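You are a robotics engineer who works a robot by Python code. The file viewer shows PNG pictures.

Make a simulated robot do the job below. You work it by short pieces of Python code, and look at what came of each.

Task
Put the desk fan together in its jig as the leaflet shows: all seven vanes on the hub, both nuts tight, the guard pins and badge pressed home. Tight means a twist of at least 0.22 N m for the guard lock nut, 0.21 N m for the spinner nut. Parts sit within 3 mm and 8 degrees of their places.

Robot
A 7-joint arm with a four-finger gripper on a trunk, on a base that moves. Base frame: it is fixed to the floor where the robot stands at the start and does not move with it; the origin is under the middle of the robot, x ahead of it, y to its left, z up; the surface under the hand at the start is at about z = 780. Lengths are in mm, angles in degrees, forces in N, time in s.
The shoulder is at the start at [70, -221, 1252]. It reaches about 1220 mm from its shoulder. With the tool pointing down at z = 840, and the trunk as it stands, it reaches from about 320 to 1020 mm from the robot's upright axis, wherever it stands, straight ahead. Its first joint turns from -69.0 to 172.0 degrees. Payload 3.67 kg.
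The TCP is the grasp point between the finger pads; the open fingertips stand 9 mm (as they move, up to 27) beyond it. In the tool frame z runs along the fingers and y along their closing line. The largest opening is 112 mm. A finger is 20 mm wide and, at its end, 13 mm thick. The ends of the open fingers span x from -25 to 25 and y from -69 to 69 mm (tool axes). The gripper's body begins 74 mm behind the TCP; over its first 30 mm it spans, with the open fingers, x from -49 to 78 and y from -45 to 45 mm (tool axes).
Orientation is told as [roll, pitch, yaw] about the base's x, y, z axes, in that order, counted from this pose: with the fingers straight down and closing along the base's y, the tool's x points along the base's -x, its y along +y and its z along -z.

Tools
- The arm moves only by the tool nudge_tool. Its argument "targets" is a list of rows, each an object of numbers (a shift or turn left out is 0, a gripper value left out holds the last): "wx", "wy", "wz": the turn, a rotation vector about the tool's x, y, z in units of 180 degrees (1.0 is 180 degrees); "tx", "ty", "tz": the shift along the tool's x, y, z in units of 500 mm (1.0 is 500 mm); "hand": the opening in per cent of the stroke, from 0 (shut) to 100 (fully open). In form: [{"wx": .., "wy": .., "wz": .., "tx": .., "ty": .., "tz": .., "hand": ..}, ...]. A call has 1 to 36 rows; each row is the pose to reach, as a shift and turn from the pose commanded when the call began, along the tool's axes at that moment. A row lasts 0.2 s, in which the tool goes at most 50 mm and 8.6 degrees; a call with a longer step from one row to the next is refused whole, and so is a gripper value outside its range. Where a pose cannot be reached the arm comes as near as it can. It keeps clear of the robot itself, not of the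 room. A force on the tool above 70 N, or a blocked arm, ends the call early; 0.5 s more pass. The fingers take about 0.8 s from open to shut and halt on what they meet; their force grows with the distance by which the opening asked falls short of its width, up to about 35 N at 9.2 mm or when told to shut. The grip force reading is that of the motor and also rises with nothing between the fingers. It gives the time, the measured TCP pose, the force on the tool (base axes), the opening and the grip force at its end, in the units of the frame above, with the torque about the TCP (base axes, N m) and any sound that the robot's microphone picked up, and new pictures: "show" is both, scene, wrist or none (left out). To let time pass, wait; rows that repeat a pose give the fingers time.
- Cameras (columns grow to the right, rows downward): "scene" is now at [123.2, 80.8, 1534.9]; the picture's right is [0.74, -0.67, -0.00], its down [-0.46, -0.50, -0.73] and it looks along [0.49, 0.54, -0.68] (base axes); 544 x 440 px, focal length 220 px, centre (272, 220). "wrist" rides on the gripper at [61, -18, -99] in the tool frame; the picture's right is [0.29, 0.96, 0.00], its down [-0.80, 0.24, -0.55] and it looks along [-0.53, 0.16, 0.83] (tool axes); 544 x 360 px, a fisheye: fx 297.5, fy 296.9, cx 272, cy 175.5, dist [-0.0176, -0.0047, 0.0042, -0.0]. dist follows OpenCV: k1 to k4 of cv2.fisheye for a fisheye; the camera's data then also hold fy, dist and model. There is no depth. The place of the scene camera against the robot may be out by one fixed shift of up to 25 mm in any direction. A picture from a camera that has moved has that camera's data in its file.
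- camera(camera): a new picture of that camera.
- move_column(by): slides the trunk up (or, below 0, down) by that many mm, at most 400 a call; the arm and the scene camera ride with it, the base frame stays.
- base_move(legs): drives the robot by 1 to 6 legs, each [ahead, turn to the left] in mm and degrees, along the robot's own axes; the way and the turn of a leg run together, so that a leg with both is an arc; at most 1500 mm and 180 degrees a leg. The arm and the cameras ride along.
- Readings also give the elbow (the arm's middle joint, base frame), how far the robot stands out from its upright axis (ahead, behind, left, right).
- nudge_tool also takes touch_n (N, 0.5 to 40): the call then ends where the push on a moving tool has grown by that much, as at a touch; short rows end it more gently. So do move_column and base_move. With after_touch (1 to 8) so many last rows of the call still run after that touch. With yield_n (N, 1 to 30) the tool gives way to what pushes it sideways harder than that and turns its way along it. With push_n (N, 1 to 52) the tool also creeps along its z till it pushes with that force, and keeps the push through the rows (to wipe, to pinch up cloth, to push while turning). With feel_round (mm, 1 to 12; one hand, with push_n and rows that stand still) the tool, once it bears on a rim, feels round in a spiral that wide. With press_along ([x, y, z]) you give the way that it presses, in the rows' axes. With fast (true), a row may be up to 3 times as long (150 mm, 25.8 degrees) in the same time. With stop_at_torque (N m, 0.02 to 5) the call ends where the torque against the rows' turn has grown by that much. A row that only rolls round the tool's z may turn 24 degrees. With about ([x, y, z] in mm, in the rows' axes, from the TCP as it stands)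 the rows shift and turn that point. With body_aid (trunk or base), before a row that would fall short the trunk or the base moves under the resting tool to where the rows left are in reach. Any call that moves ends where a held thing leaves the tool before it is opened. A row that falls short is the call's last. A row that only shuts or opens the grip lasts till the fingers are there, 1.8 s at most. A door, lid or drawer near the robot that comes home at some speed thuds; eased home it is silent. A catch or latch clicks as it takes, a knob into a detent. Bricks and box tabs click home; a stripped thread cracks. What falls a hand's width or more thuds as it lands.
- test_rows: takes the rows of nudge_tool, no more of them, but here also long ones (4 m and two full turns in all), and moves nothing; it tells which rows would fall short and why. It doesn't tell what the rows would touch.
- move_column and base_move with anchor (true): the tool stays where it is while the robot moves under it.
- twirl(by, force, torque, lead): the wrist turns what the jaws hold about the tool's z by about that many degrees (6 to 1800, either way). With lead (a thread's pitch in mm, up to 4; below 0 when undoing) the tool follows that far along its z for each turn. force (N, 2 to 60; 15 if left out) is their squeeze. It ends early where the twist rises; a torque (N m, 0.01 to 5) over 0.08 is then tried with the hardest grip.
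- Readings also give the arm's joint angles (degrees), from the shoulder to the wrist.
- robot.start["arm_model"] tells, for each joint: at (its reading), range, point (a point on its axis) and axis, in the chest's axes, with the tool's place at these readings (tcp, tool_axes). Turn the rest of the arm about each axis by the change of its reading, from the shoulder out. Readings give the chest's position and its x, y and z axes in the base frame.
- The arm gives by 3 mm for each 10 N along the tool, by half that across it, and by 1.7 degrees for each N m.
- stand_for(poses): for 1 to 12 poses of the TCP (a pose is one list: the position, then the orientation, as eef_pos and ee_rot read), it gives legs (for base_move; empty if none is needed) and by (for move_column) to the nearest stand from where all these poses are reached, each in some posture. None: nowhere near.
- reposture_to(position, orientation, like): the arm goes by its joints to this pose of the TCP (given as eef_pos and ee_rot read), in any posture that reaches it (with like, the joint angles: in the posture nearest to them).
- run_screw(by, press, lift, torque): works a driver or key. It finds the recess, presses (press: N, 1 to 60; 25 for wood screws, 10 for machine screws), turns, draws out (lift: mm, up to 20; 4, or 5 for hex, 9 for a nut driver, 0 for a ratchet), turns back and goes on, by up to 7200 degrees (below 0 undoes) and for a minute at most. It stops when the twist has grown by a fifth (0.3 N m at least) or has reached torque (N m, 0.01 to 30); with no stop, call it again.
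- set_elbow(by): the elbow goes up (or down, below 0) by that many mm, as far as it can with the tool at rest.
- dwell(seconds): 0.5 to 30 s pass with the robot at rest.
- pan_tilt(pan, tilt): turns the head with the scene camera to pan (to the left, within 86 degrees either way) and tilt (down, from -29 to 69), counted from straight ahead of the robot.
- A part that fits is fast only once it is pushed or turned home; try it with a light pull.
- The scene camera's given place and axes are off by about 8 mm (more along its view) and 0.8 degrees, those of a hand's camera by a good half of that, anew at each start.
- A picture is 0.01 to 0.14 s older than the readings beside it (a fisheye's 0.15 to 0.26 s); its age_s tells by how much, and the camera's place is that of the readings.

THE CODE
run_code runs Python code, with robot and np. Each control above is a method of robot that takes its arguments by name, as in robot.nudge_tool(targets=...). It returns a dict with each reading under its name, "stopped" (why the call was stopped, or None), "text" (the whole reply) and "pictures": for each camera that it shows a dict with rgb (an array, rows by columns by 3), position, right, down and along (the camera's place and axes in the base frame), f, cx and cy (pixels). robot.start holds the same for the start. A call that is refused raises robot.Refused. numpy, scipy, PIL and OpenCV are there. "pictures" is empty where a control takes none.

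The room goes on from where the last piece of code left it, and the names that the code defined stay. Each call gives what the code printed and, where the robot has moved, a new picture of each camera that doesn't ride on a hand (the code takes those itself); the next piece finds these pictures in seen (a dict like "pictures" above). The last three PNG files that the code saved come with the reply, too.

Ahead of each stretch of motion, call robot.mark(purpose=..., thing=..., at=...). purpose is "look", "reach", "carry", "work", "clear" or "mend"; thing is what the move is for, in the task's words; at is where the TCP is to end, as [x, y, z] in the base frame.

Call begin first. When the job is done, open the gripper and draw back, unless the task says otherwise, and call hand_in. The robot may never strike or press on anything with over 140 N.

Request:
begin()

```text
The code runs in /workdir/runs/start0.
clock: 0.0
eef_pos: [517.1, 151.2, 1092.3]
ee_rot: [0.1, 0.1, 0.0]
ft_force: [0.2, -0.8, 1.1]
moment: [0.01, 0.0, 0.01]
gripper_width: 112.2
grip_force: 0.1
joint angles: [149.2, -8.5, 43.0, 117.2, -25.1, -37.0, 62.0]
elbow: [353.8, -121.1, 1676.3]
trunk travel left (down, up): [-700.0, 140.0]
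robot x, y, heading: [0.3, 2.0, -0.1]
stands out: [581.0, 280.0, 300.0, 300.0]
chest position: [-0.8, 0.1, 1251.9]
chest axes: [[1.0, 0.0, -0.0001], [0.0, 1.0, 0.0001], [0.0001, -0.0001, 1.0]]
head pan, tilt: [47.9, 42.8]
at 0 s; pictures: scene
```

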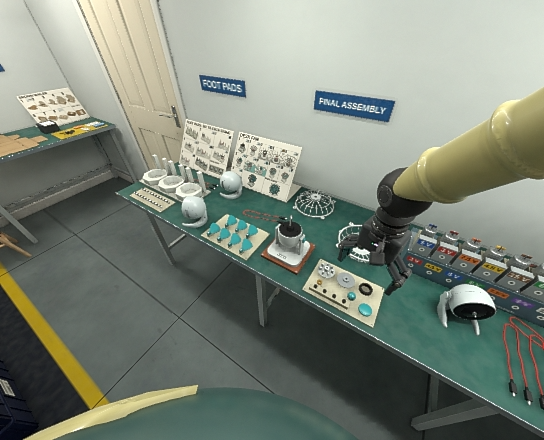

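```python
import numpy as np, cv2
from PIL import Image
print(robot.start.keys())
print(robot.start['text'])
print(robot.start['arm_model'])
s=robot.camera(camera='scene'); w=robot.camera(camera='wrist')
print(s['text']); print(w['text'])
ps=s['pictures']['scene']; pw=w['pictures']['wrist']
print({k:v for k,v in ps.items() if k!='rgb'});print({k:v for k,v in pw.items() if k!='rgb'})
def save(img,name,box=None,sc=3):
    if box: img=img[box[1]:box[3],box[0]:box[2]]
    Image.fromarray(img).resize((img.shape[1]*sc,img.shape[0]*sc),Image.BICUBIC).save(name)
save(ps['rgb'],'a.png',(170,110,420,340),5)
save(pw['rgb'],'b.png',None,2)
```

```text
dict_keys(['stopped', 'text', 'clock', 'eef_pos', 'ee_rot', 'ft_force', 'moment', 'gripper_width', 'grip_force', 'joint angles', 'elbow', 'trunk travel left (down, up)', 'robot x, y, heading', 'stands out', 'chest position', 'chest axes', 'head pan, tilt', 'pictures', 'arm_model'])
clock: 0.0
eef_pos: [517.1, 151.2, 1092.3]
ee_rot: [0.1, 0.1, 0.0]
ft_force: [0.2, -0.8, 1.1]
moment: [0.01, 0.0, 0.01]
gripper_width: 112.2
grip_force: 0.1
joint angles: [149.2, -8.5, 43.0, 117.2, -25.1, -37.0, 62.0]
elbow: [353.8, -121.1, 1676.3]
trunk travel left (down, up): [-700.0, 140.0]
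robot x, y, heading: [0.3, 2.0, -0.1]
stands out: [581.0, 280.0, 300.0, 300.0]
chest position: [-0.8, 0.1, 1251.9]
chest axes: [[1.0, 0.0, -0.0001], [0.0, 1.0, 0.0001], [0.0001, -0.0001, 1.0]]
head pan, tilt: [47.9, 42.8]
{'at': [149.23, -8.5, 42.96, 117.17, -25.12, -37.03, 62.0], 'range': [[-66.0, 170.0], [-23.0, 147.0], [-147.0, 147.0], [2.0, 144.0], [-164.0, 164.0], [-115.0, 115.0], [-172.0, 172.0]], 'point': [[69.8, -136.1, 0.1], [69.8, -221.4, 0.1], [148.7, -198.3, 132.7], [353.9, -119.8, 425.2], [423.5, -22.0, 322.6], [515.7, 151.6, 62.0], [515.8, 151.6, 7.0]], 'axis': [[0.0, -1.0, 0.0001], [0.8593, 0.0, -0.5114], [0.5058, 0.1479, 0.8499], [-0.6409, 0.7238, 0.2555], [0.2827, 0.532, -0.7981], [0.8832, -0.4689, 0.0003], [0.0004, 0.0001, -1.0]], 'slides': [False, False, False, False, False, False, False], 'tcp': [515.8, 151.7, -159.5], 'tool_axes': [[-1.0, -0.0006, -0.0004], [-0.0006, 1.0, 0.0001], [0.0004, 0.0001, -1.0]]}
taken
taken
{'position': array([ 123.2,   80.8, 1534.9]), 'right': array([ 7.425e-01, -6.698e-01, -2.000e-04]), 'down': array([-0.4554, -0.5047, -0.7334]), 'along': array([ 0.4912,  0.5447, -0.6798]), 'f': 219.9, 'cx': 272.0, 'cy': 220.0, 'age_s': 0.048}
{'position': array([ 455.3,  133.6, 1192.2]), 'right': array([-0.289 ,  0.9573,  0.0013]), 'down': array([0.7966, 0.2397, 0.555 ]), 'along': array([ 0.5309,  0.1614, -0.8319]), 'f': 297.5, 'cx': 272.0, 'cy': 175.5, 'fy': 296.9, 'dist': array([-0.0176, -0.0047,  0.0042, -0.    ]), 'model': 'fisheye', 'age_s': 0.197}
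at 0 s; pictures: a.png, b.png
```

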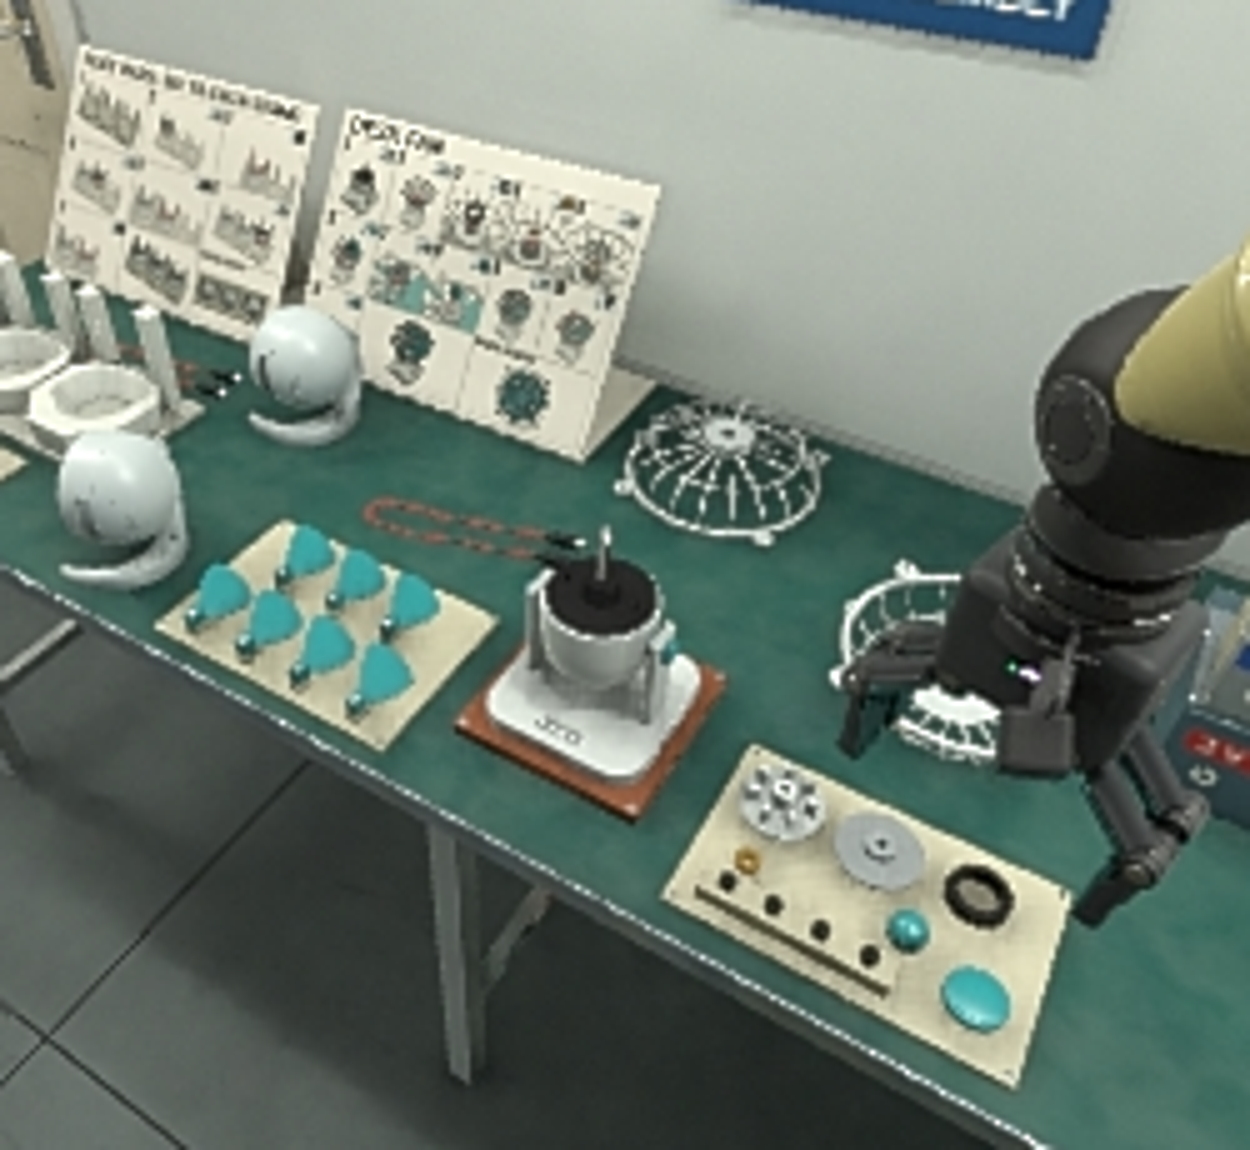

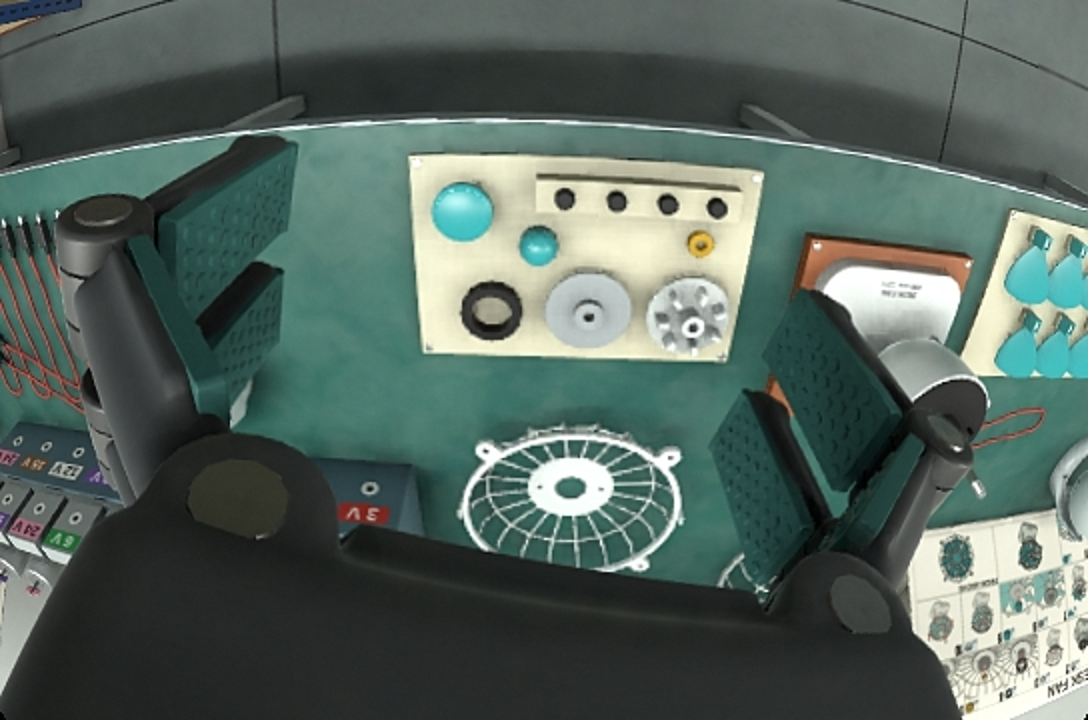

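```python
from scipy.spatial.transform import Rotation as Rot
import pickle, time
R0=np.diag([-1.,1,-1])
def Rof(rpy): return Rot.from_euler('xyz',rpy,degrees=True).as_matrix()@R0
def rpy_of(R): return Rot.from_matrix(R@R0.T).as_euler('xyz',degrees=True)
def camR(p):
    M=np.array([p['right'],p['down'],p['along']]).T
    u,_,vt=np.linalg.svd(M); return u@vt
def rays(p,uv):
    uv=np.atleast_2d(np.array(uv,float))
    if p.get('model')=='fisheye':
        x=(uv[:,0]-p['cx'])/p['f']; y=(uv[:,1]-p['cy'])/p['fy']
        td=np.hypot(x,y); t=td.copy(); k=p['dist']
        for _ in range(10):
            t=td/(1+k[0]*t**2+k[1]*t**4+k[2]*t**6+k[3]*t**8)
        s=np.where(td>1e-9,np.sin(t)/np.maximum(td,1e-9),1)
        d=np.stack([x*s,y*s,np.cos(t)],1)
    else:
        d=np.stack([(uv[:,0]-p['cx'])/p['f'],(uv[:,1]-p['cy'])/p['f'],np.ones(len(uv))],1)
        d/=np.linalg.norm(d,axis=1)[:,None]
    return d@camR(p).T
def onz(p,uv,z):
    d=rays(p,uv); o=np.array(p['position'])
    t=(z-o[2])/d[:,2]
    r=o+d*t[:,None]
    return r[0] if np.ndim(uv)==1 else r
def proj(p,X):
    X1=np.atleast_2d(np.array(X,float))
    c=(X1-np.array(p['position']))@camR(p)
    if p.get('model')=='fisheye':
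        r=np.hypot(c[:,0],c[:,1]); t=np.arctan2(r,c[:,2]); k=p['dist']
        td=t*(1+k[0]*t**2+k[1]*t**4+k[2]*t**6+k[3]*t**8)
        s=td/np.maximum(r,1e-9)
        uv=np.stack([p['cx']+p['f']*c[:,0]*s,p['cy']+p['fy']*c[:,1]*s],1)
    else:
        uv=np.stack([p['cx']+p['f']*c[:,0]/c[:,2],p['cy']+p['f']*c[:,1]/c[:,2]],1)
    return uv[0] if np.ndim(X)==1 else uv
def tri(obs):
    A=np.zeros((3,3));b=np.zeros(3)
    for p,uv in obs:
        d=rays(p,uv)[0];M=np.eye(3)-np.outer(d,d);A+=M;b+=M@np.array(p['position'])
    X=np.linalg.solve(A,b)
    return X,[np.round(proj(p,X)-np.array(uv),1) for p,uv in obs]
def snap(cam='wrist',n=6):
    ims=[]
    for i in range(n):
        p=robot.camera(camera=cam)['pictures'][cam]; ims.append(p['rgb'].astype(np.float32))
    p=dict(p); p['rgb']=np.clip(np.mean(ims,0)+.5,0,255).astype(np.uint8); p['std']=float(np.std(ims,0).mean())
    return p
np.set_printoptions(precision=1,suppress=True,linewidth=150)
ps0=snap('scene',8); pw0=snap('wrist',8); print(ps0['std'],pw0['std'])
def S(u,v): return (170+u/5-.4,110+v/5-.4)
for n,uv,z in [('leafBR',(583,461),780),('leafBL',(360,385),780),('jig front R',(637,815),780),('jig front L',(458,728),780),('jigbackR',(725,685),790),('tray FL',(665,897),783),('tray FR',(1017,1083),783),('tray BL',(752,745),783),('vtray FL',(157,625),783),('vtray FR',(383,747),783),('vtrayBR',(497,621),783),('front guard',(722,490),785)]:
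    print(n,onz(ps0,S(*uv),z))
for n,uv,z in [('tray FR',(410,154),783),('tray FL',(764,170),783),('tray BL',(727,362),783),('tray BR',(423,353),783),('jigFR',(808,234),790),('jigFL',(972,255),790),('rear guard',(570,487),783)]:
    print(n,onz(pw0,(uv[0]/2-.25,uv[1]/2-.25),z))
print(tri([(ps0,S(604,528)),(pw0,(981/2,494/2))]))
save(ps0['rgb'],'a.png',(225,125,310,210),12)
save(pw0['rgb'],'b.png',(195,65,395,190),6)
save(pw0['rgb'][::-1,::-1],'c.png',(0,0,110,120),8)
```

```text
0.7389543056488037 4.616332530975342
leafBR [826.5 743.1 780. ]
leafBL [ 731.1 1029.   780. ]
jig front R [535.1 387.8 780. ]
jig front L [484.7 551.2 780. ]
jigbackR [685.3 423.8 790. ]
tray FL [496.4 323.  783. ]
tray FR [568.4  75.9 783. ]
tray BL [656.3 369.  783. ]
vtray FL [351.5 831.7 783. ]
vtray FR [423.3 576.4 783. ]
vtrayBR [591.9 621.7 783. ]
front guard [896.8 603.7 785. ]
tray FR [582.3  72.8 783. ]
tray FL [515.5 321.4 783. ]
tray BL [681.4 367.6 783. ]
tray BR [747.3 115.7 783. ]
jigFR [547.9 375.7 790. ]
jigFL [501.9 548.3 790. ]
rear guard [865.  284.4 783. ]
(array([617.7, 514.2, 965.7]), [array([ 1.1, -1.9]), array([ 0.7, -6. ])])
at 0 s; pictures: a.png, b.png, c.png
```

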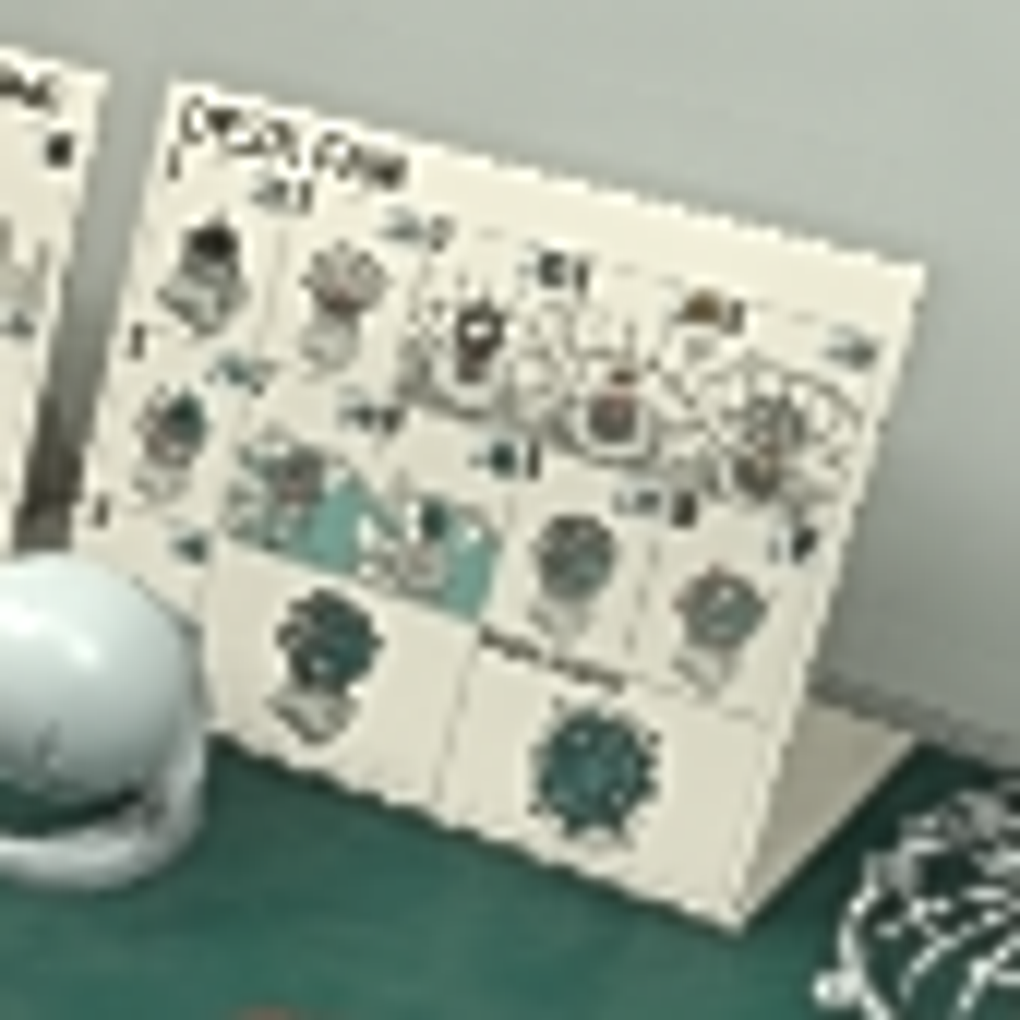

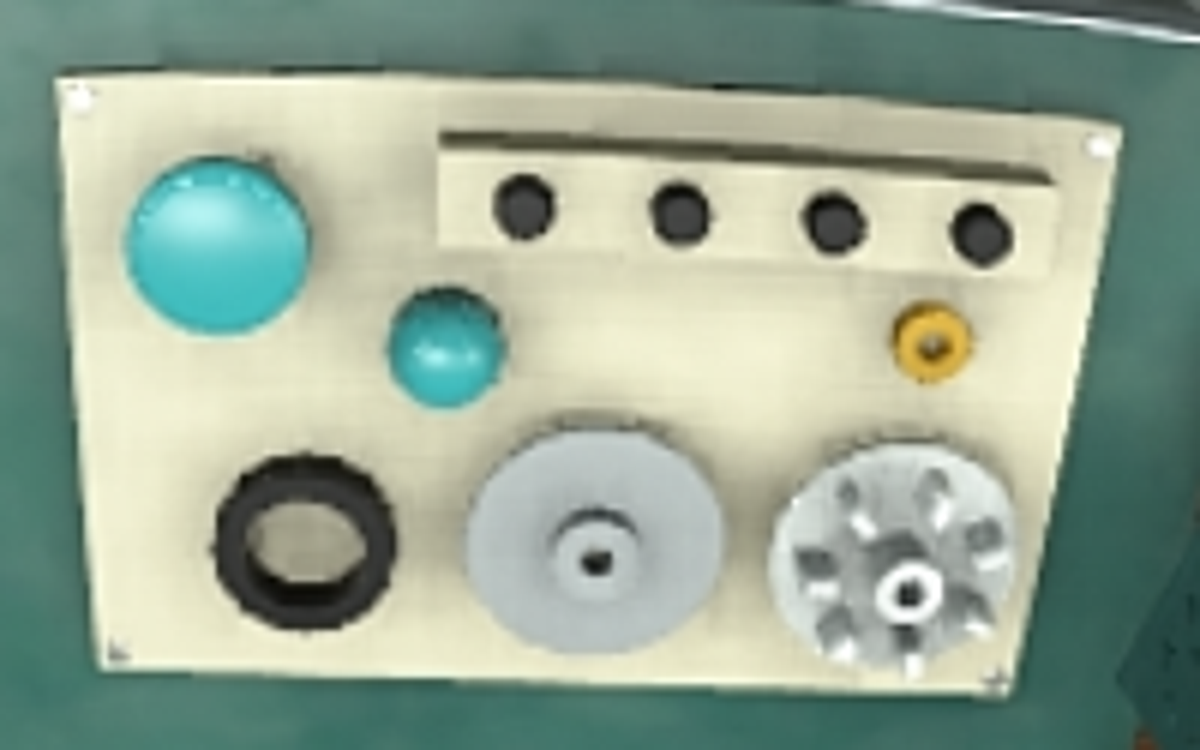

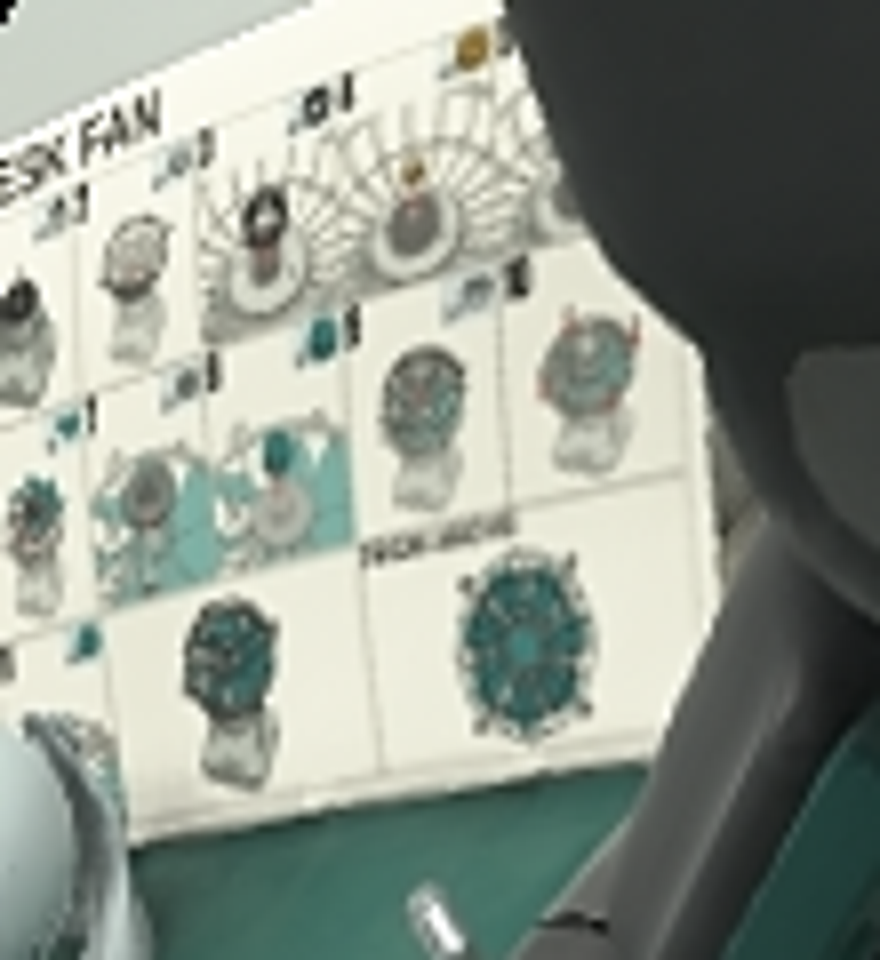

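```python
am=robot.start['arm_model']
Q0=np.array(am['at']);PT=np.array(am['point']);AX=np.array(am['axis']);AX/=np.linalg.norm(AX,axis=1)[:,None]
RNG=np.array(am['range']);TCP0=np.array(am['tcp']);TA=np.array(am['tool_axes']).T
def fk(q):
    R=np.eye(3);t=np.zeros(3);pts=[];axs=[]
    for i in range(7):
        pts.append(R@PT[i]+t);axs.append(R@AX[i])
        Ri=Rot.from_rotvec(AX[i]*np.radians(q[i]-Q0[i])).as_matrix()
        t=R@(PT[i]-Ri@PT[i])+t;R=R@Ri
    return R@TCP0+t,R@TA,np.array(pts),np.array(axs)
def ik(p,R,q,it=40):
    q=np.array(q,float)
    for _ in range(it):
        x,Rx,pts,axs=fk(q)
        e=np.r_[p-x,200*Rot.from_matrix(R@Rx.T).as_rotvec()]
        if np.linalg.norm(e)<.2:break
        J=np.vstack([np.cross(axs,x-pts).T,200*axs.T])
        dq=np.degrees(J.T@np.linalg.solve(J@J.T+100*np.eye(6),e))
        q=np.clip(q+dq*min(1,15/np.abs(dq).max()),RNG[:,0],RNG[:,1])
    return q,np.linalg.norm(e)
def Rz(a): return Rot.from_euler('z',a,degrees=True).as_matrix()
T15=Rz(15)
spots={'jig':(612,500,940),'jighi':(612,500,1060),'fguard':(897,604,850),'rguard':(865,284,820),'badge':(600,110,820),'hub':(650,320,820),'vaneL':(400,800,820),'vaneR':(540,640,820)}
for (u,v,h) in [(80,480,0),(60,400,15),(50,330,30),(30,330,45)]:
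    b=T15@np.array([u,v,0]);H=Rz(15+h);print('stand',b,15+h)
    for n,X in spots.items():
        p=H.T@(np.array(X)-b)-np.array([0,0,1252]);q,e=ik(p,H.T@Rz(15)@R0,Q0)
        print('  ',n,q,round(e,1))
print(robot.stand_for(poses=[list(X)+[0,0,15] for X in spots.values()]))
```

```text
stand [-47.  484.3   0. ] 15
   jig [134.4   8.7  14.2 117.6 -42.2 -24.3  43.6] 0.0
   jighi [144.9  14.9  18.9 118.5 -39.4 -37.3  41. ] 0.0
   fguard [104.9   7.1  25.6  61.7 -35.3 -50.6  24.3] 0.0
   rguard [112.2  31.   16.5  79.7 -43.8 -40.4  13.1] 0.1
   badge [133.5  39.4 -14.2 116.3 -64.3 -15.8  24. ] 0.1
   hub [124.5  20.3   1.  113.5 -52.5 -15.3  35.1] 0.0
   vaneL [124.2 -23.   32.4 109.2 -49.  -18.9  85.1] 14.8
   vaneR [123.4 -11.8  17.3 112.4 -37.7 -13.3  56.3] 0.0
stand [-45.6 401.9   0. ] 30
   jig [137.2  13.    5.8 121.1 -40.4 -20.9  48.9] 0.0
   jighi [149.3  18.5   9.4 122.  -38.1 -34.8  46.6] 0.1
   fguard [108.6  17.7  19.3  68.1 -33.8 -46.6  29.2] 0.0
   rguard [120.   40.8   5.6  88.1 -45.4 -35.2  20.2] 0.0
   badge [137.1  38.6 -29.9 123.8 -70.7  -3.5  38.4] 0.0
   hub [127.7  23.7  -9.2 119.2 -52.5  -8.3  42.7] 0.1
   vaneL [124.5 -22.7  23.1 107.1 -25.9 -16.3  71.3] 0.2
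   vaneR [123.2  -5.7  11.7 113.6 -34.7 -11.8  60.3] 0.1
stand [-37.1 331.7   0. ] 45
   jig [140.7  18.1  -4.3 124.8 -39.4 -17.6  53. ] 0.1
   jighi [154.8  22.3  -2.2 125.7 -37.6 -32.4  51. ] 0.0
   fguard [113.6  29.1  11.6  74.5 -33.4 -42.8  33.3] 0.0
   rguard [131.4  50.7  -9.2  95.  -48.2 -31.1  26.4] 0.0
   badge [132.5  35.4 -44.5 129.6 -70.   14.6  46.1] 0.1
   hub [130.6  28.1 -20.5 124.2 -53.1  -1.5  48.8] 0.1
   vaneL [122.7 -14.4  16.6 106.9 -23.4 -16.1  73.5] 0.0
   vaneR [123.6   1.8   5.  115.6 -32.6  -9.6  63.5] 0.0
stand [-56.4 326.5   0. ] 60
   jig [148.7  28.9 -23.  128.3 -42.6 -15.1  51.6] 0.0
   jighi [166.1  29.5 -23.6 129.2 -40.9 -31.5  49.5] 0.0
   fguard [122.6  45.9  -0.3  79.2 -35.9 -40.6  32.7] 0.0
   rguard [158.   63.8 -38.1  95.7 -52.2 -32.3  25. ] 0.0
   badge [138.5  46.6 -63.9 127.8 -78.6  21.3  51.7] 0.0
   hub [140.5  41.8 -39.2 125.3 -61.1   0.3  51.4] 0.0
   vaneL [123.3  -1.5   6.2 113.6 -24.1 -10.7  73.4] 0.0
   vaneR [126.   15.2  -7.4 120.6 -34.9  -4.9  63.2] 0.0
{'stopped': None, 'text': 'legs: [[0.0, 68.2], [403.9, 0.0], [0.0, -68.2]]\nby: 0.0', 'legs': [[0.0, 68.2], [403.9, 0.0], [0.0, -68.2]], 'by': 0.0, 'pictures': {}}
at 0 s; pictures: scene
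```

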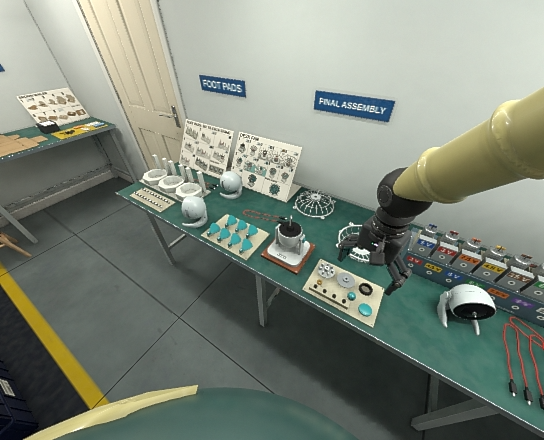

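```python
for (u,v,h,dz) in [(60,400,15,-150),(60,400,15,-250),(100,430,15,-200),(60,350,30,-200)]:
    b=T15@np.array([u,v,0]);H=Rz(15+h);print('stand',b,15+h,dz)
    for n,X in spots.items():
        p=H.T@(np.array(X)-b)-np.array([0,0,1252+dz]);q,e=ik(p,H.T@Rz(15)@R0,Q0)
        print('  ',n,q,round(e,1))
```

```text
stand [-45.6 401.9   0. ] 30 -150
   jig [152.   19.8  10.4 121.7 -37.5 -38.5  46.2] 0.1
   jighi [161.1  24.2  14.8 118.1 -34.7 -53.5  44.8] 0.0
   fguard [120.4  18.8  19.3  72.2 -32.5 -54.7  29.1] 0.2
   rguard [136.1  40.6   1.5  92.8 -43.5 -45.   19.2] 0.2
   badge [166.6  40.5 -36.3 129.1 -59.3 -25.6  22.9] 0.0
   hub [147.8  28.9  -9.  124.3 -48.8 -25.1  36.9] 0.0
   vaneL [138.1 -14.6  31.2 111.8 -23.9 -27.4  69.1] 0.0
   vaneR [137.9   1.7  17.7 118.4 -32.6 -24.7  57.4] 0.0
stand [-45.6 401.9   0. ] 30 -250
   jig [159.8  23.6  14.  119.  -35.2 -51.   45. ] 0.1
   jighi [166.3  26.6  18.9 112.7 -32.4 -65.7  43.8] 0.0
   fguard [126.7  19.2  20.3  71.7 -31.6 -61.8  28.6] 0.1
   rguard [145.   40.4   1.2  93.1 -42.5 -53.4  18.6] 0.0
   badge [170.   26.9 -39.4 129.4 -30.1 -29.2  -2.9] 7.1
   hub [160.1  32.1  -7.4 124.5 -46.6 -38.5  34.9] 0.0
   vaneL [145.6  -9.1  35.6 112.1 -21.9 -36.7  67.3] 0.0
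   vaneR [146.5   6.9  21.6 118.7 -30.7 -35.3  55.7] 0.1
stand [-14.7 441.2   0. ] 30 -200
   jig [160.8  23.4   8.9 126.6 -38.1 -43.   46. ] 0.0
   jighi [169.3  28.1  14.1 121.5 -35.  -59.3  45. ] 0.0
   fguard [128.4  21.7  17.2  81.3 -33.7 -54.2  30.4] 0.0
   rguard [146.1  42.6  -4.   98.5 -45.3 -47.2  18.9] 0.2
   badge [170.   31.5 -45.3 131.8 -38.9 -23.2  -0.2] 4.5
   hub [158.4  31.1 -14.1 129.4 -50.1 -29.3  34.9] 0.0
   vaneL [145.3 -11.6  34.2 119.2 -23.1 -27.8  70.2] 0.1
   vaneR [145.5   4.6  18.  125.6 -32.9 -25.8  57.8] 0.2
stand [-32.6 353.6   0. ] 45 -200
   jig [165.1  25.8  -2.2 126.3 -37.2 -42.7  49.8] 0.0
   jighi [170.   32.7   4.7 121.3 -38.3 -61.4  52.8] 42.1
   fguard [132.3  30.5   8.   81.2 -33.  -54.   32.8] 0.0
   rguard [158.1  47.4 -20.3 101.1 -45.5 -45.9  22.9] 0.0
   badge [170.   28.  -59.2 135.5 -23.  -17.5 -10.9] 12.7
   hub [164.6  32.7 -26.6 131.  -48.9 -27.4  38.8] 0.0
   vaneL [142.4  -5.4  24.2 115.2 -21.4 -29.9  71.3] 0.0
   vaneR [145.9  10.3   8.9 123.6 -31.2 -26.7  60.2] 0.0
at 0 s; pictures: none, as the robot has not moved
```

```python
robot.mark(purpose='reach',thing='desk fan in its jig',at=[318,797,1092])
r=robot.base_move(legs=[[0,101],[450,0],[0,-76]])
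print(r['text'])
ps1a=r['pictures']['scene']
r=robot.pan_tilt(pan=-12,tilt=48)
print(r['text'])
ps1=snap('scene',6);pw1=snap('wrist',8)
save(ps1['rgb'],'a.png',(130,70,450,330),4)
save(pw1['rgb'],'b.png',None,2)
```

```text
clock: 10.2
eef_pos: [336.2, 782.7, 1092.1]
ee_rot: [0.0, 0.0, 24.5]
ft_force: [0.8, 0.1, -0.1]
moment: [-0.02, 0.0, 0.02]
gripper_width: 112.2
grip_force: 0.1
joint angles: [149.2, -8.6, 42.9, 117.1, -25.0, -37.0, 61.9]
elbow: [301.4, 469.3, 1677.3]
trunk travel left (down, up): [-700.0, 140.0]
robot x, y, heading: [-68.3, 430.4, 24.5]
stands out: [581.0, 280.0, 300.0, 300.0]
chest position: [-71.5, 431.8, 1251.8]
chest axes: [[0.9104, 0.4138, -0.0002], [-0.4138, 0.9104, -0.0003], [0.0001, 0.0003, 1.0]]
head pan, tilt: [47.9, 42.8]
clock: 11.9
eef_pos: [336.0, 782.7, 1092.3]
ee_rot: [0.0, 0.0, 24.5]
ft_force: [0.2, 0.2, 0.0]
moment: [0.0, -0.01, 0.02]
gripper_width: 112.2
grip_force: 0.0
joint angles: [149.2, -8.6, 42.9, 117.1, -25.0, -37.0, 61.9]
elbow: [301.4, 469.3, 1677.3]
trunk travel left (down, up): [-700.0, 140.0]
robot x, y, heading: [-68.3, 430.4, 24.6]
stands out: [581.0, 280.0, 300.0, 300.0]
chest position: [-71.4, 431.4, 1251.8]
chest axes: [[0.91, 0.4146, -0.0001], [-0.4146, 0.91, 0.0001], [0.0002, 0.0, 1.0]]
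head pan, tilt: [-12.0, 48.0]
at 12 s; pictures: scene, a.png, b.png
```

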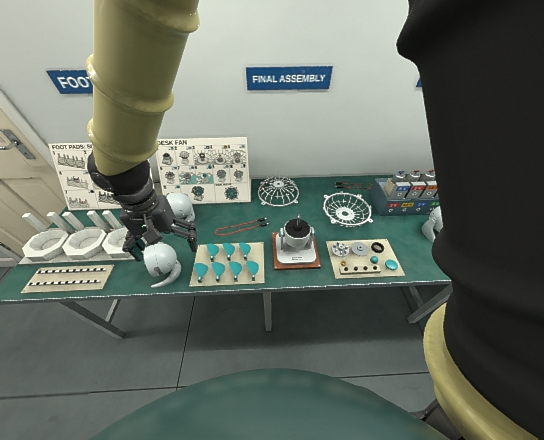

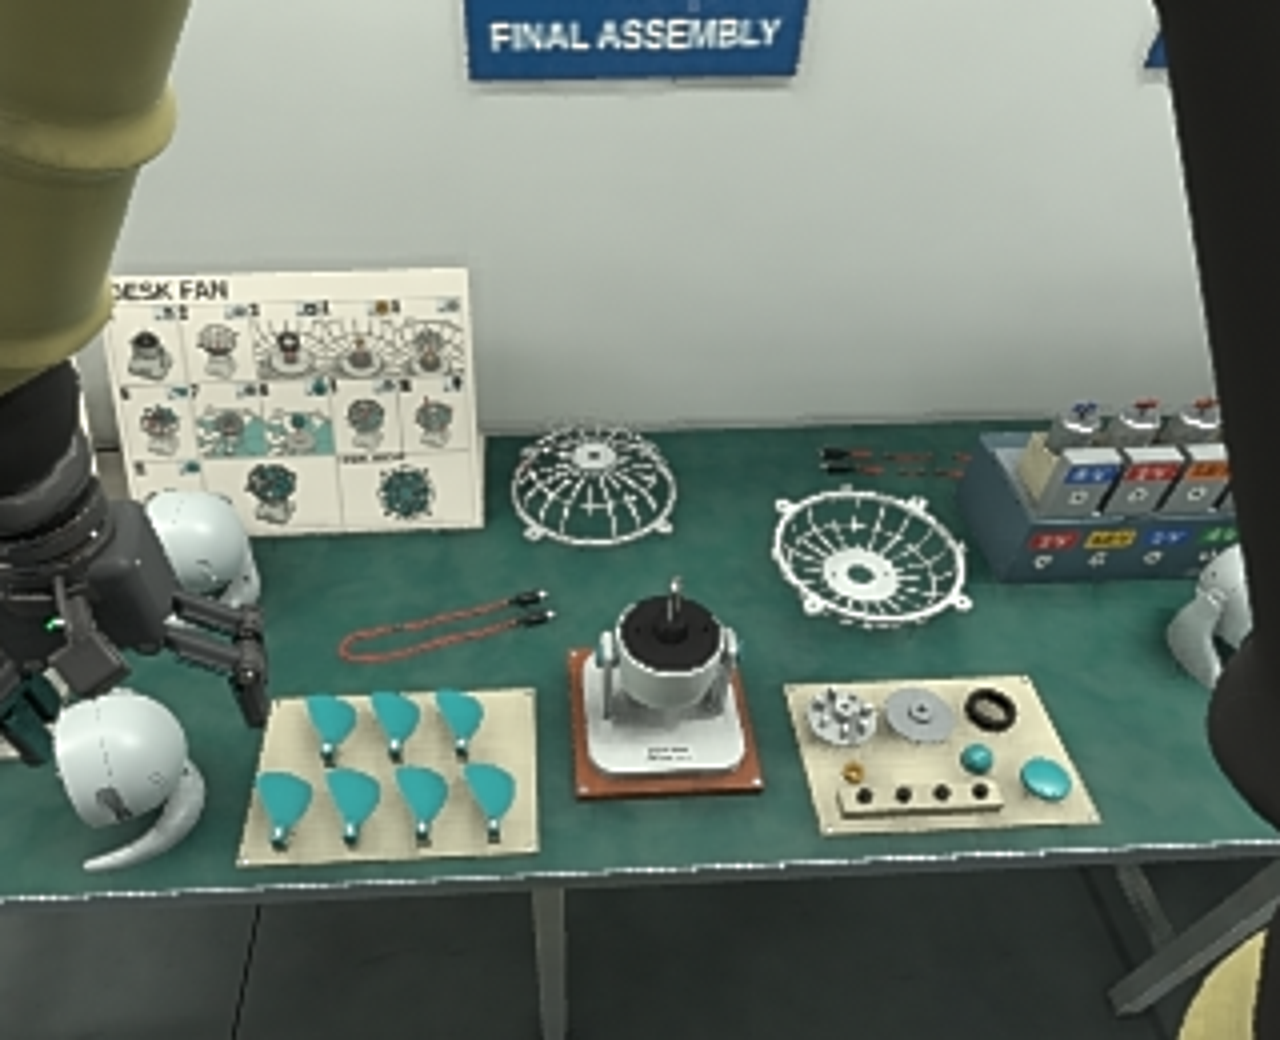

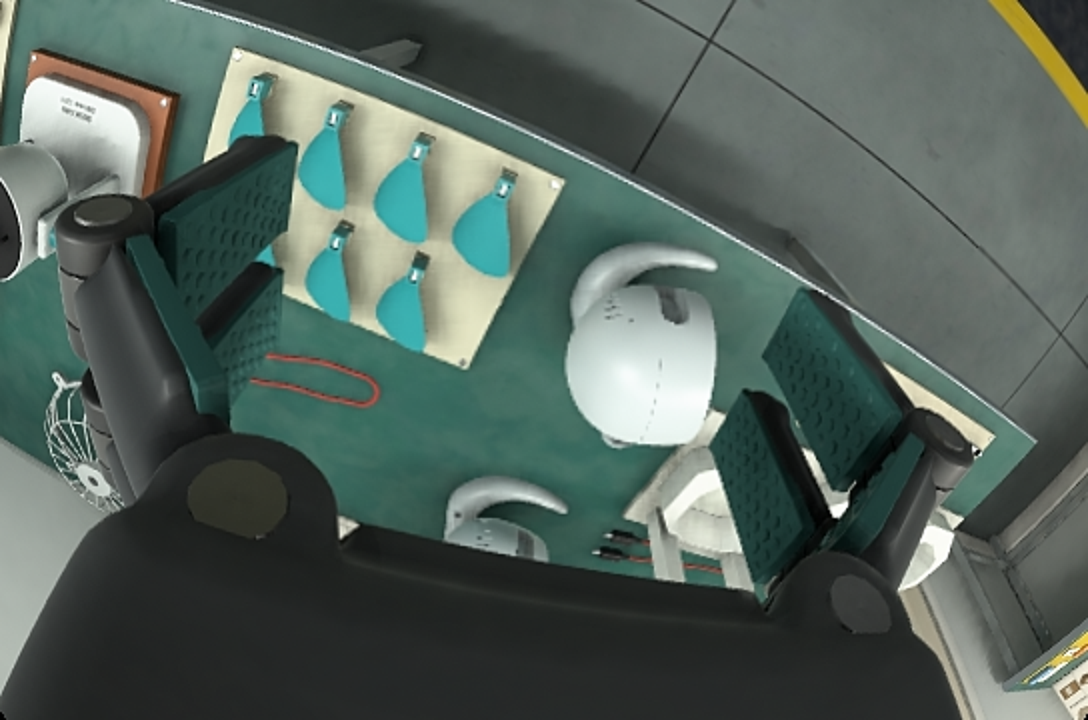

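```python
def S1(u,v): return (130+u/4-.375,70+v/4-.375)
print(tri([(ps0,S(660,186)),(ps1,S1(468,268))]))
print(tri([(ps0,S(583,461)),(ps1,S1(484,527))]))
print(tri([(ps0,S(348,110)),(ps1,S1(100,274))]))
print('shaft',tri([(ps0,S(604,528)),(ps1,S1(676,580))]))
print('fg top',tri([(ps0,S(728,433)),(ps1,S1(594,455))]))
print('trayFR',tri([(ps0,S(1017,1083)),(ps1,S1(1099,823))]))
print('trayFL',tri([(ps0,S(665,897)),(ps1,S1(822,833))]))
print('vtrayFL',tri([(ps0,S(157,625)),(ps1,S1(237,865))]), onz(pw1,(565/2,180/2),783))
print('vtrayFR',tri([(ps0,S(383,747)),(ps1,S1(538,852))]), onz(pw1,(236/2,47/2),783))
print('speaker',tri([(ps0,S(302,350)),(ps1,S1(195,530))]))
print('speaker2',tri([(ps0,S(120,485)),(ps1,S1(120,755))]))
Rt=Rof(r['ee_rot']);pt=np.array(r['eef_pos'])
print(Rt.T@(pw1['position']-pt)); print(np.round(Rt.T@camR(pw1),3).tolist())
save(pw1['rgb'],'a.png',(95,15,295,195),6)
```

```text
(array([ 968.3,  789. , 1039.5]), [array([ 0., -0.]), array([0. , 0.1])])
(array([836. , 752. , 769.9]), [array([ 0., -0.]), array([-0.,  0.])])
(array([ 852.6, 1175.1, 1042.4]), [array([ 0.2, -0.9]), array([0.2, 1.2])])
shaft (array([591.7, 496. , 983.9]), [array([ 0.1, -0.2]), array([-0. ,  0.2])])
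fg top (array([933.7, 632.8, 827. ]), [array([ 0.1, -0.1]), array([-0. ,  0.2])])
trayFR (array([570.5,  75.7, 775.5]), [array([-0.3,  0.6]), array([-0. , -0.6])])
trayFL (array([503.6, 327.3, 770.2]), [array([ 0.1, -0.2]), array([-0. ,  0.2])])
vtrayFL (array([356.5, 846.1, 768.9]), [array([ 0.1, -0.1]), array([-0. ,  0.2])]) [371.6 836.1 783. ]
vtrayFR (array([425.8, 580.7, 776.3]), [array([-0.,  0.]), array([ 0. , -0.1])]) [439.4 580.5 783. ]
speaker (array([ 651.7, 1010.4,  876.2]), [array([ 0.3, -0.7]), array([0., 1.])])
speaker2 (array([395.7, 951.2, 856.6]), [array([ 0.1, -0.2]), array([-0. ,  0.3])])
[  61.4  -17.6 -100. ]
[[0.288, -0.798, -0.53], [0.958, 0.239, 0.161], [-0.002, -0.554, 0.833]]
at 12 s; pictures: a.png
```

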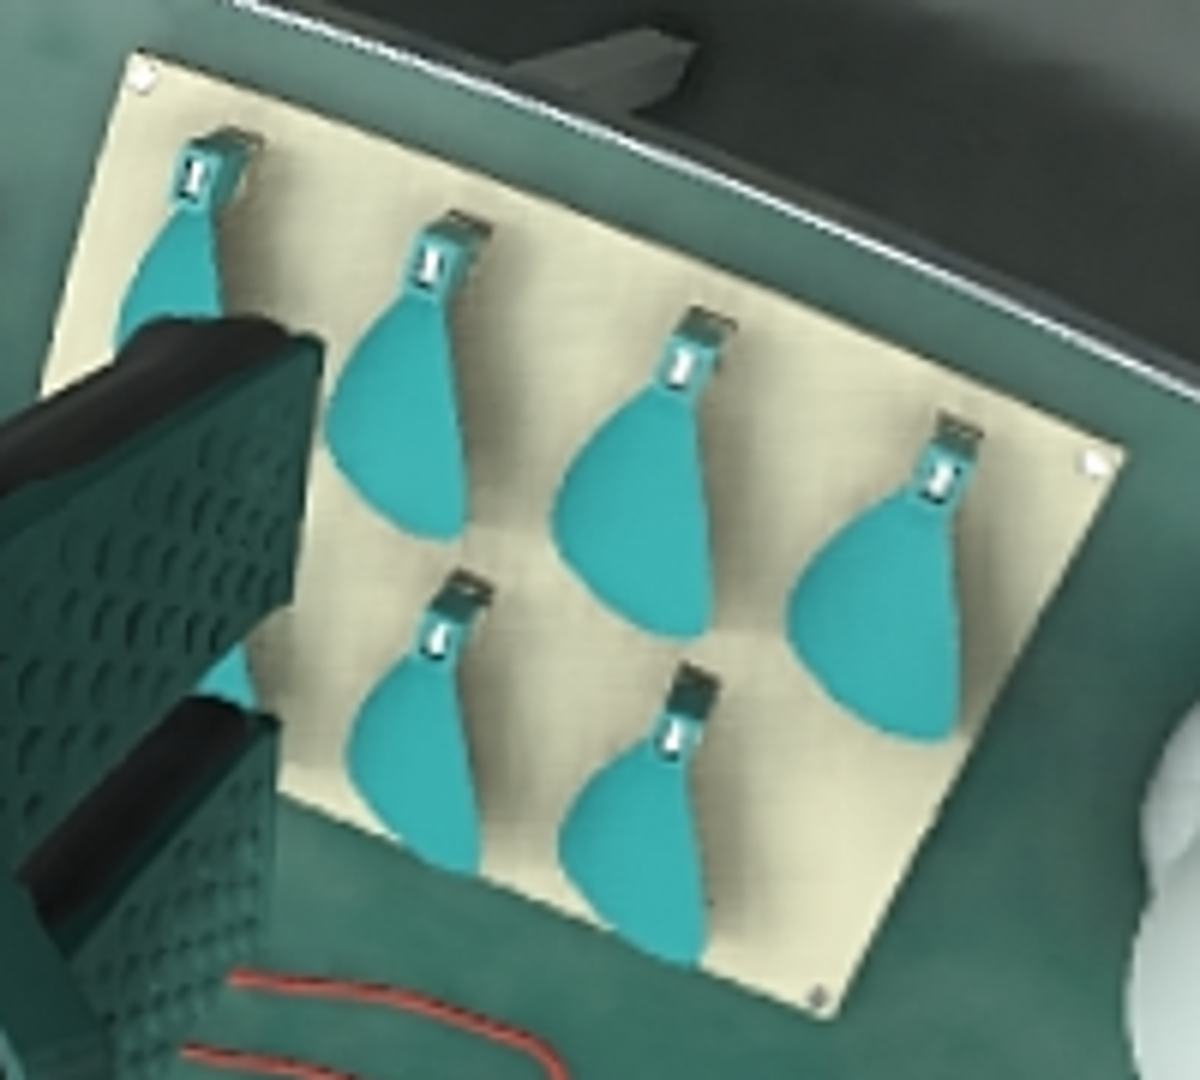

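```python
from scipy.spatial.transform import Slerp
LAST={'r':r}
def upd(r):
    if 'eef_pos' in r: LAST['r']=r
    return r
def pose():
    r=LAST['r']; return np.array(r['eef_pos'],float),Rof(r['ee_rot'])
def brief(r):
    print('t',r['clock'],'pos',r['eef_pos'],'rot',r['ee_rot'],'F',r['ft_force'],'M',r['moment'],'w',r['gripper_width'],'gf',r['grip_force'],'q',np.round(r['joint angles']).astype(int).tolist(),'stop',r['stopped'])
    known=('clock','eef_pos','ee_rot','ft_force','moment','gripper_width','grip_force','joint angles','elbow','trunk travel','robot x','stands out','chest','head pan')
    for l in r['text'].split('\n'):
        if not l.startswith(known): print('   >',l)
def row(p0,Rr0,p,R,hand=None):
    t=Rr0.T@(np.array(p)-p0)/500; w=Rot.from_matrix(Rr0.T@R).as_rotvec()/np.pi
    d=dict(tx=float(t[0]),ty=float(t[1]),tz=float(t[2]),wx=float(w[0]),wy=float(w[1]),wz=float(w[2]))
    if hand is not None: d['hand']=float(np.clip(hand,0,100))
    return d
def D(yaw,pitch=0,roll=0): return Rof([roll,pitch,yaw])
def plan(wps,step=44,astep=7.8,rnd=40,endstep=None,start=None):
    """wps: list of (pos,R[,hand]); rounded corners, eased ends; returns poses"""
    p0,Rr0=start if start else pose()
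    P=[p0]+[np.array(w[0],float) for w in wps]; RR=[Rr0]+[w[1] for w in wps]
    H=[None]+[w[2] if len(w)>2 else None for w in wps]
    dp=[];dq=[];dh=[];seg=[]
    for i in range(len(P)-1):
        ang=np.degrees(Rot.from_matrix(RR[i].T@RR[i+1]).magnitude())
        L=max(np.linalg.norm(P[i+1]-P[i]),ang*step/astep,1e-3); n=max(1,int(round(L)))
        ts=np.arange(1,n+1)/n
        dp.append(P[i]+ts[:,None]*(P[i+1]-P[i])); dq.append(Slerp([0,1],Rot.from_matrix([RR[i],RR[i+1]]))(ts).as_quat()); dh+= [H[i+1]]*n
    dp=np.vstack([p0]+dp); dq=np.vstack([Rot.from_matrix(Rr0).as_quat()]+dq); dh=[H[1]]+dh
    for i in range(1,len(dq)):
        if dq[i]@dq[i-1]<0:dq[i]*=-1
    N=len(dp); sp=dp.copy(); sq=dq.copy()
    for i in range(N):
        k=int(min(rnd,i,N-1-i)); sp[i]=dp[i-k:i+k+1].mean(0); sq[i]=dq[i-k:i+k+1].mean(0)
    Rs=Rot.from_quat(sq)
    ds=np.maximum(np.linalg.norm(np.diff(sp,axis=0),axis=1),np.degrees((Rs[:-1].inv()*Rs[1:]).magnitude())*step/astep)
    s=np.r_[0,np.cumsum(np.maximum(ds,1e-6))]; L=s[-1]
    e=endstep or step*0.3
    for n in range(1,400):
        i=np.arange(n); v=np.minimum(step,np.minimum(step*.45*(i+1),e*1.7**(n-1-i)))
        if v.sum()>=L:break
    ss=np.cumsum(v)*L/v.sum()
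    out=[]; sl=Slerp(s,Rs)
    for x in np.minimum(ss,L):
        out.append((np.array([np.interp(x,s,sp[:,j]) for j in range(3)]),sl(x).as_matrix(),dh[min(N-1,int(np.searchsorted(s,x)))]))
    return out
def run(poses,quiet=False,**kw):
    p0,Rr0=pose()
    while poses:
        ch=poses[:36];poses=poses[36:]
        r=upd(robot.nudge_tool(targets=[row(p0,Rr0,*c) for c in ch],**kw))
        if r['stopped']:break
        p0,Rr0=ch[-1][0],ch[-1][1]
    if not quiet: brief(r)
    return r
def go(wps,step=44,astep=7.8,rnd=40,endstep=None,hold=0,quiet=False,**kw):
    ps=plan(wps,step,astep,rnd,endstep); ps+=[ps[-1]]*hold
    return run(ps,quiet,**kw)
def test(wps,**kw):
    p0,Rr0=pose(); ps=plan(wps,**kw); n=len(ps)
    if n>36: ps=[ps[int(i)] for i in np.linspace(0,n-1,36)]
    print(n,'rows;',robot.test_rows(targets=[row(p0,Rr0,*c) for c in ps])['text'])
CAMP=np.array([61.4,-17.6,-100.])
Rl=D(-2,-31)
print('tool z',Rl[:,2])
cam1=np.array([655,975,1084.]); p1=cam1-Rl@CAMP; print(p1)
test([(p1,Rl)])
robot.mark(purpose='look',thing='leaflet',at=p1.tolist())
go([(p1,Rl)])
pl1=snap('wrist',10)
save(pl1['rgb'][::-1,::-1],'a.png',None,2)
save(pl1['rgb'][::-1,::-1],'b.png',(130,80,430,360),4)
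```

```text
tool z [ 0.5 -0.  -0.9]
[ 759.7  989.  1029.9]
13 rows; every row is in reach
t 15.5 pos [759.7, 988.8, 1029.9] rot [0.0, -31.2, -1.8] F [0.6, -0.6, -0.3] M [0.0, 0.02, -0.02] w 112.2 gf 0.0 q [113, -17, 30, 54, -59, -54, 85] stop None
   > joints allow a turn about the tool's z of: [90.0, -260.0]
at 16 s; pictures: scene, a.png, b.png
```

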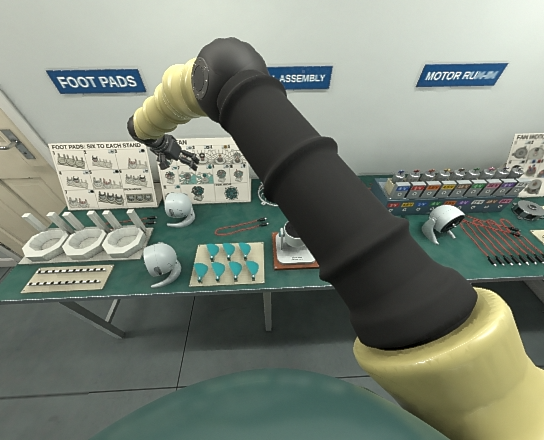

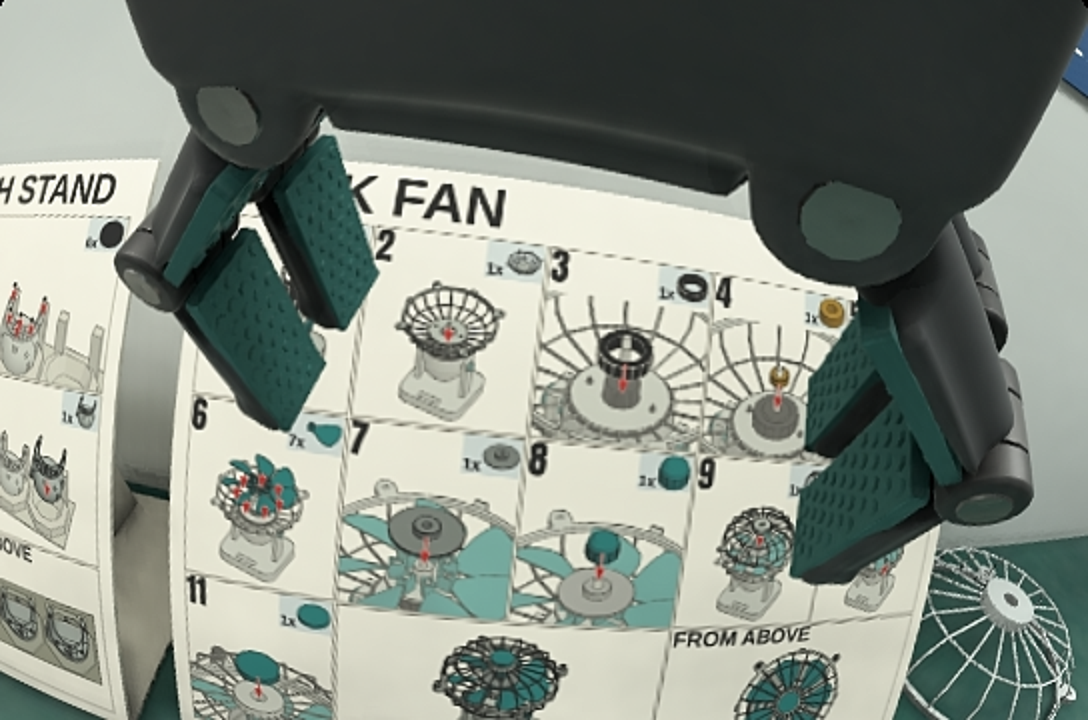

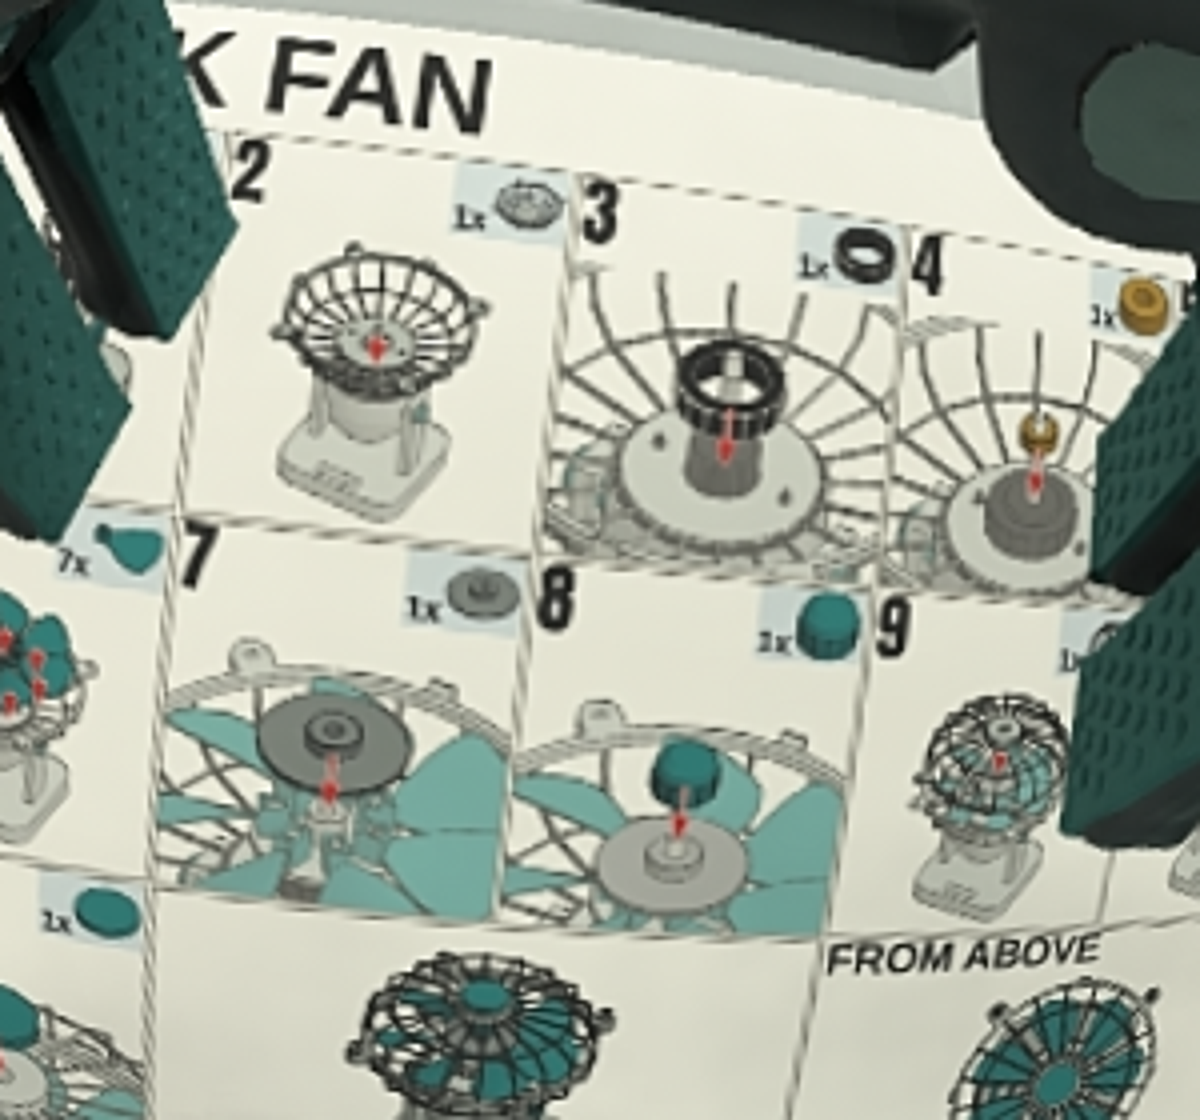

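```python
save(pl1['rgb'][::-1,::-1],'c.png',(80,190,200,360),7)
p2=np.array([808,835,1020.]);
robot.mark(purpose='look',thing='leaflet',at=p2.tolist())
go([(p2,D(-2,-27))])
pl2=snap('wrist',10)
save(pl2['rgb'][::-1,::-1],'a.png',None,2)
save(pl2['rgb'][::-1,::-1],'b.png',(130,80,430,360),4)
```

```text
t 17.9 pos [808.6, 833.7, 1019.8] rot [-0.1, -27.0, -2.1] F [0.1, 0.3, 0.7] M [0.01, 0.0, -0.02] w 112.2 gf 0.0 q [120, -4, 27, 72, -61, -45, 84] stop None
   > joints allow a turn about the tool's z of: [110.0, -260.0]
at 18 s; pictures: scene, c.png, a.png, b.png
```

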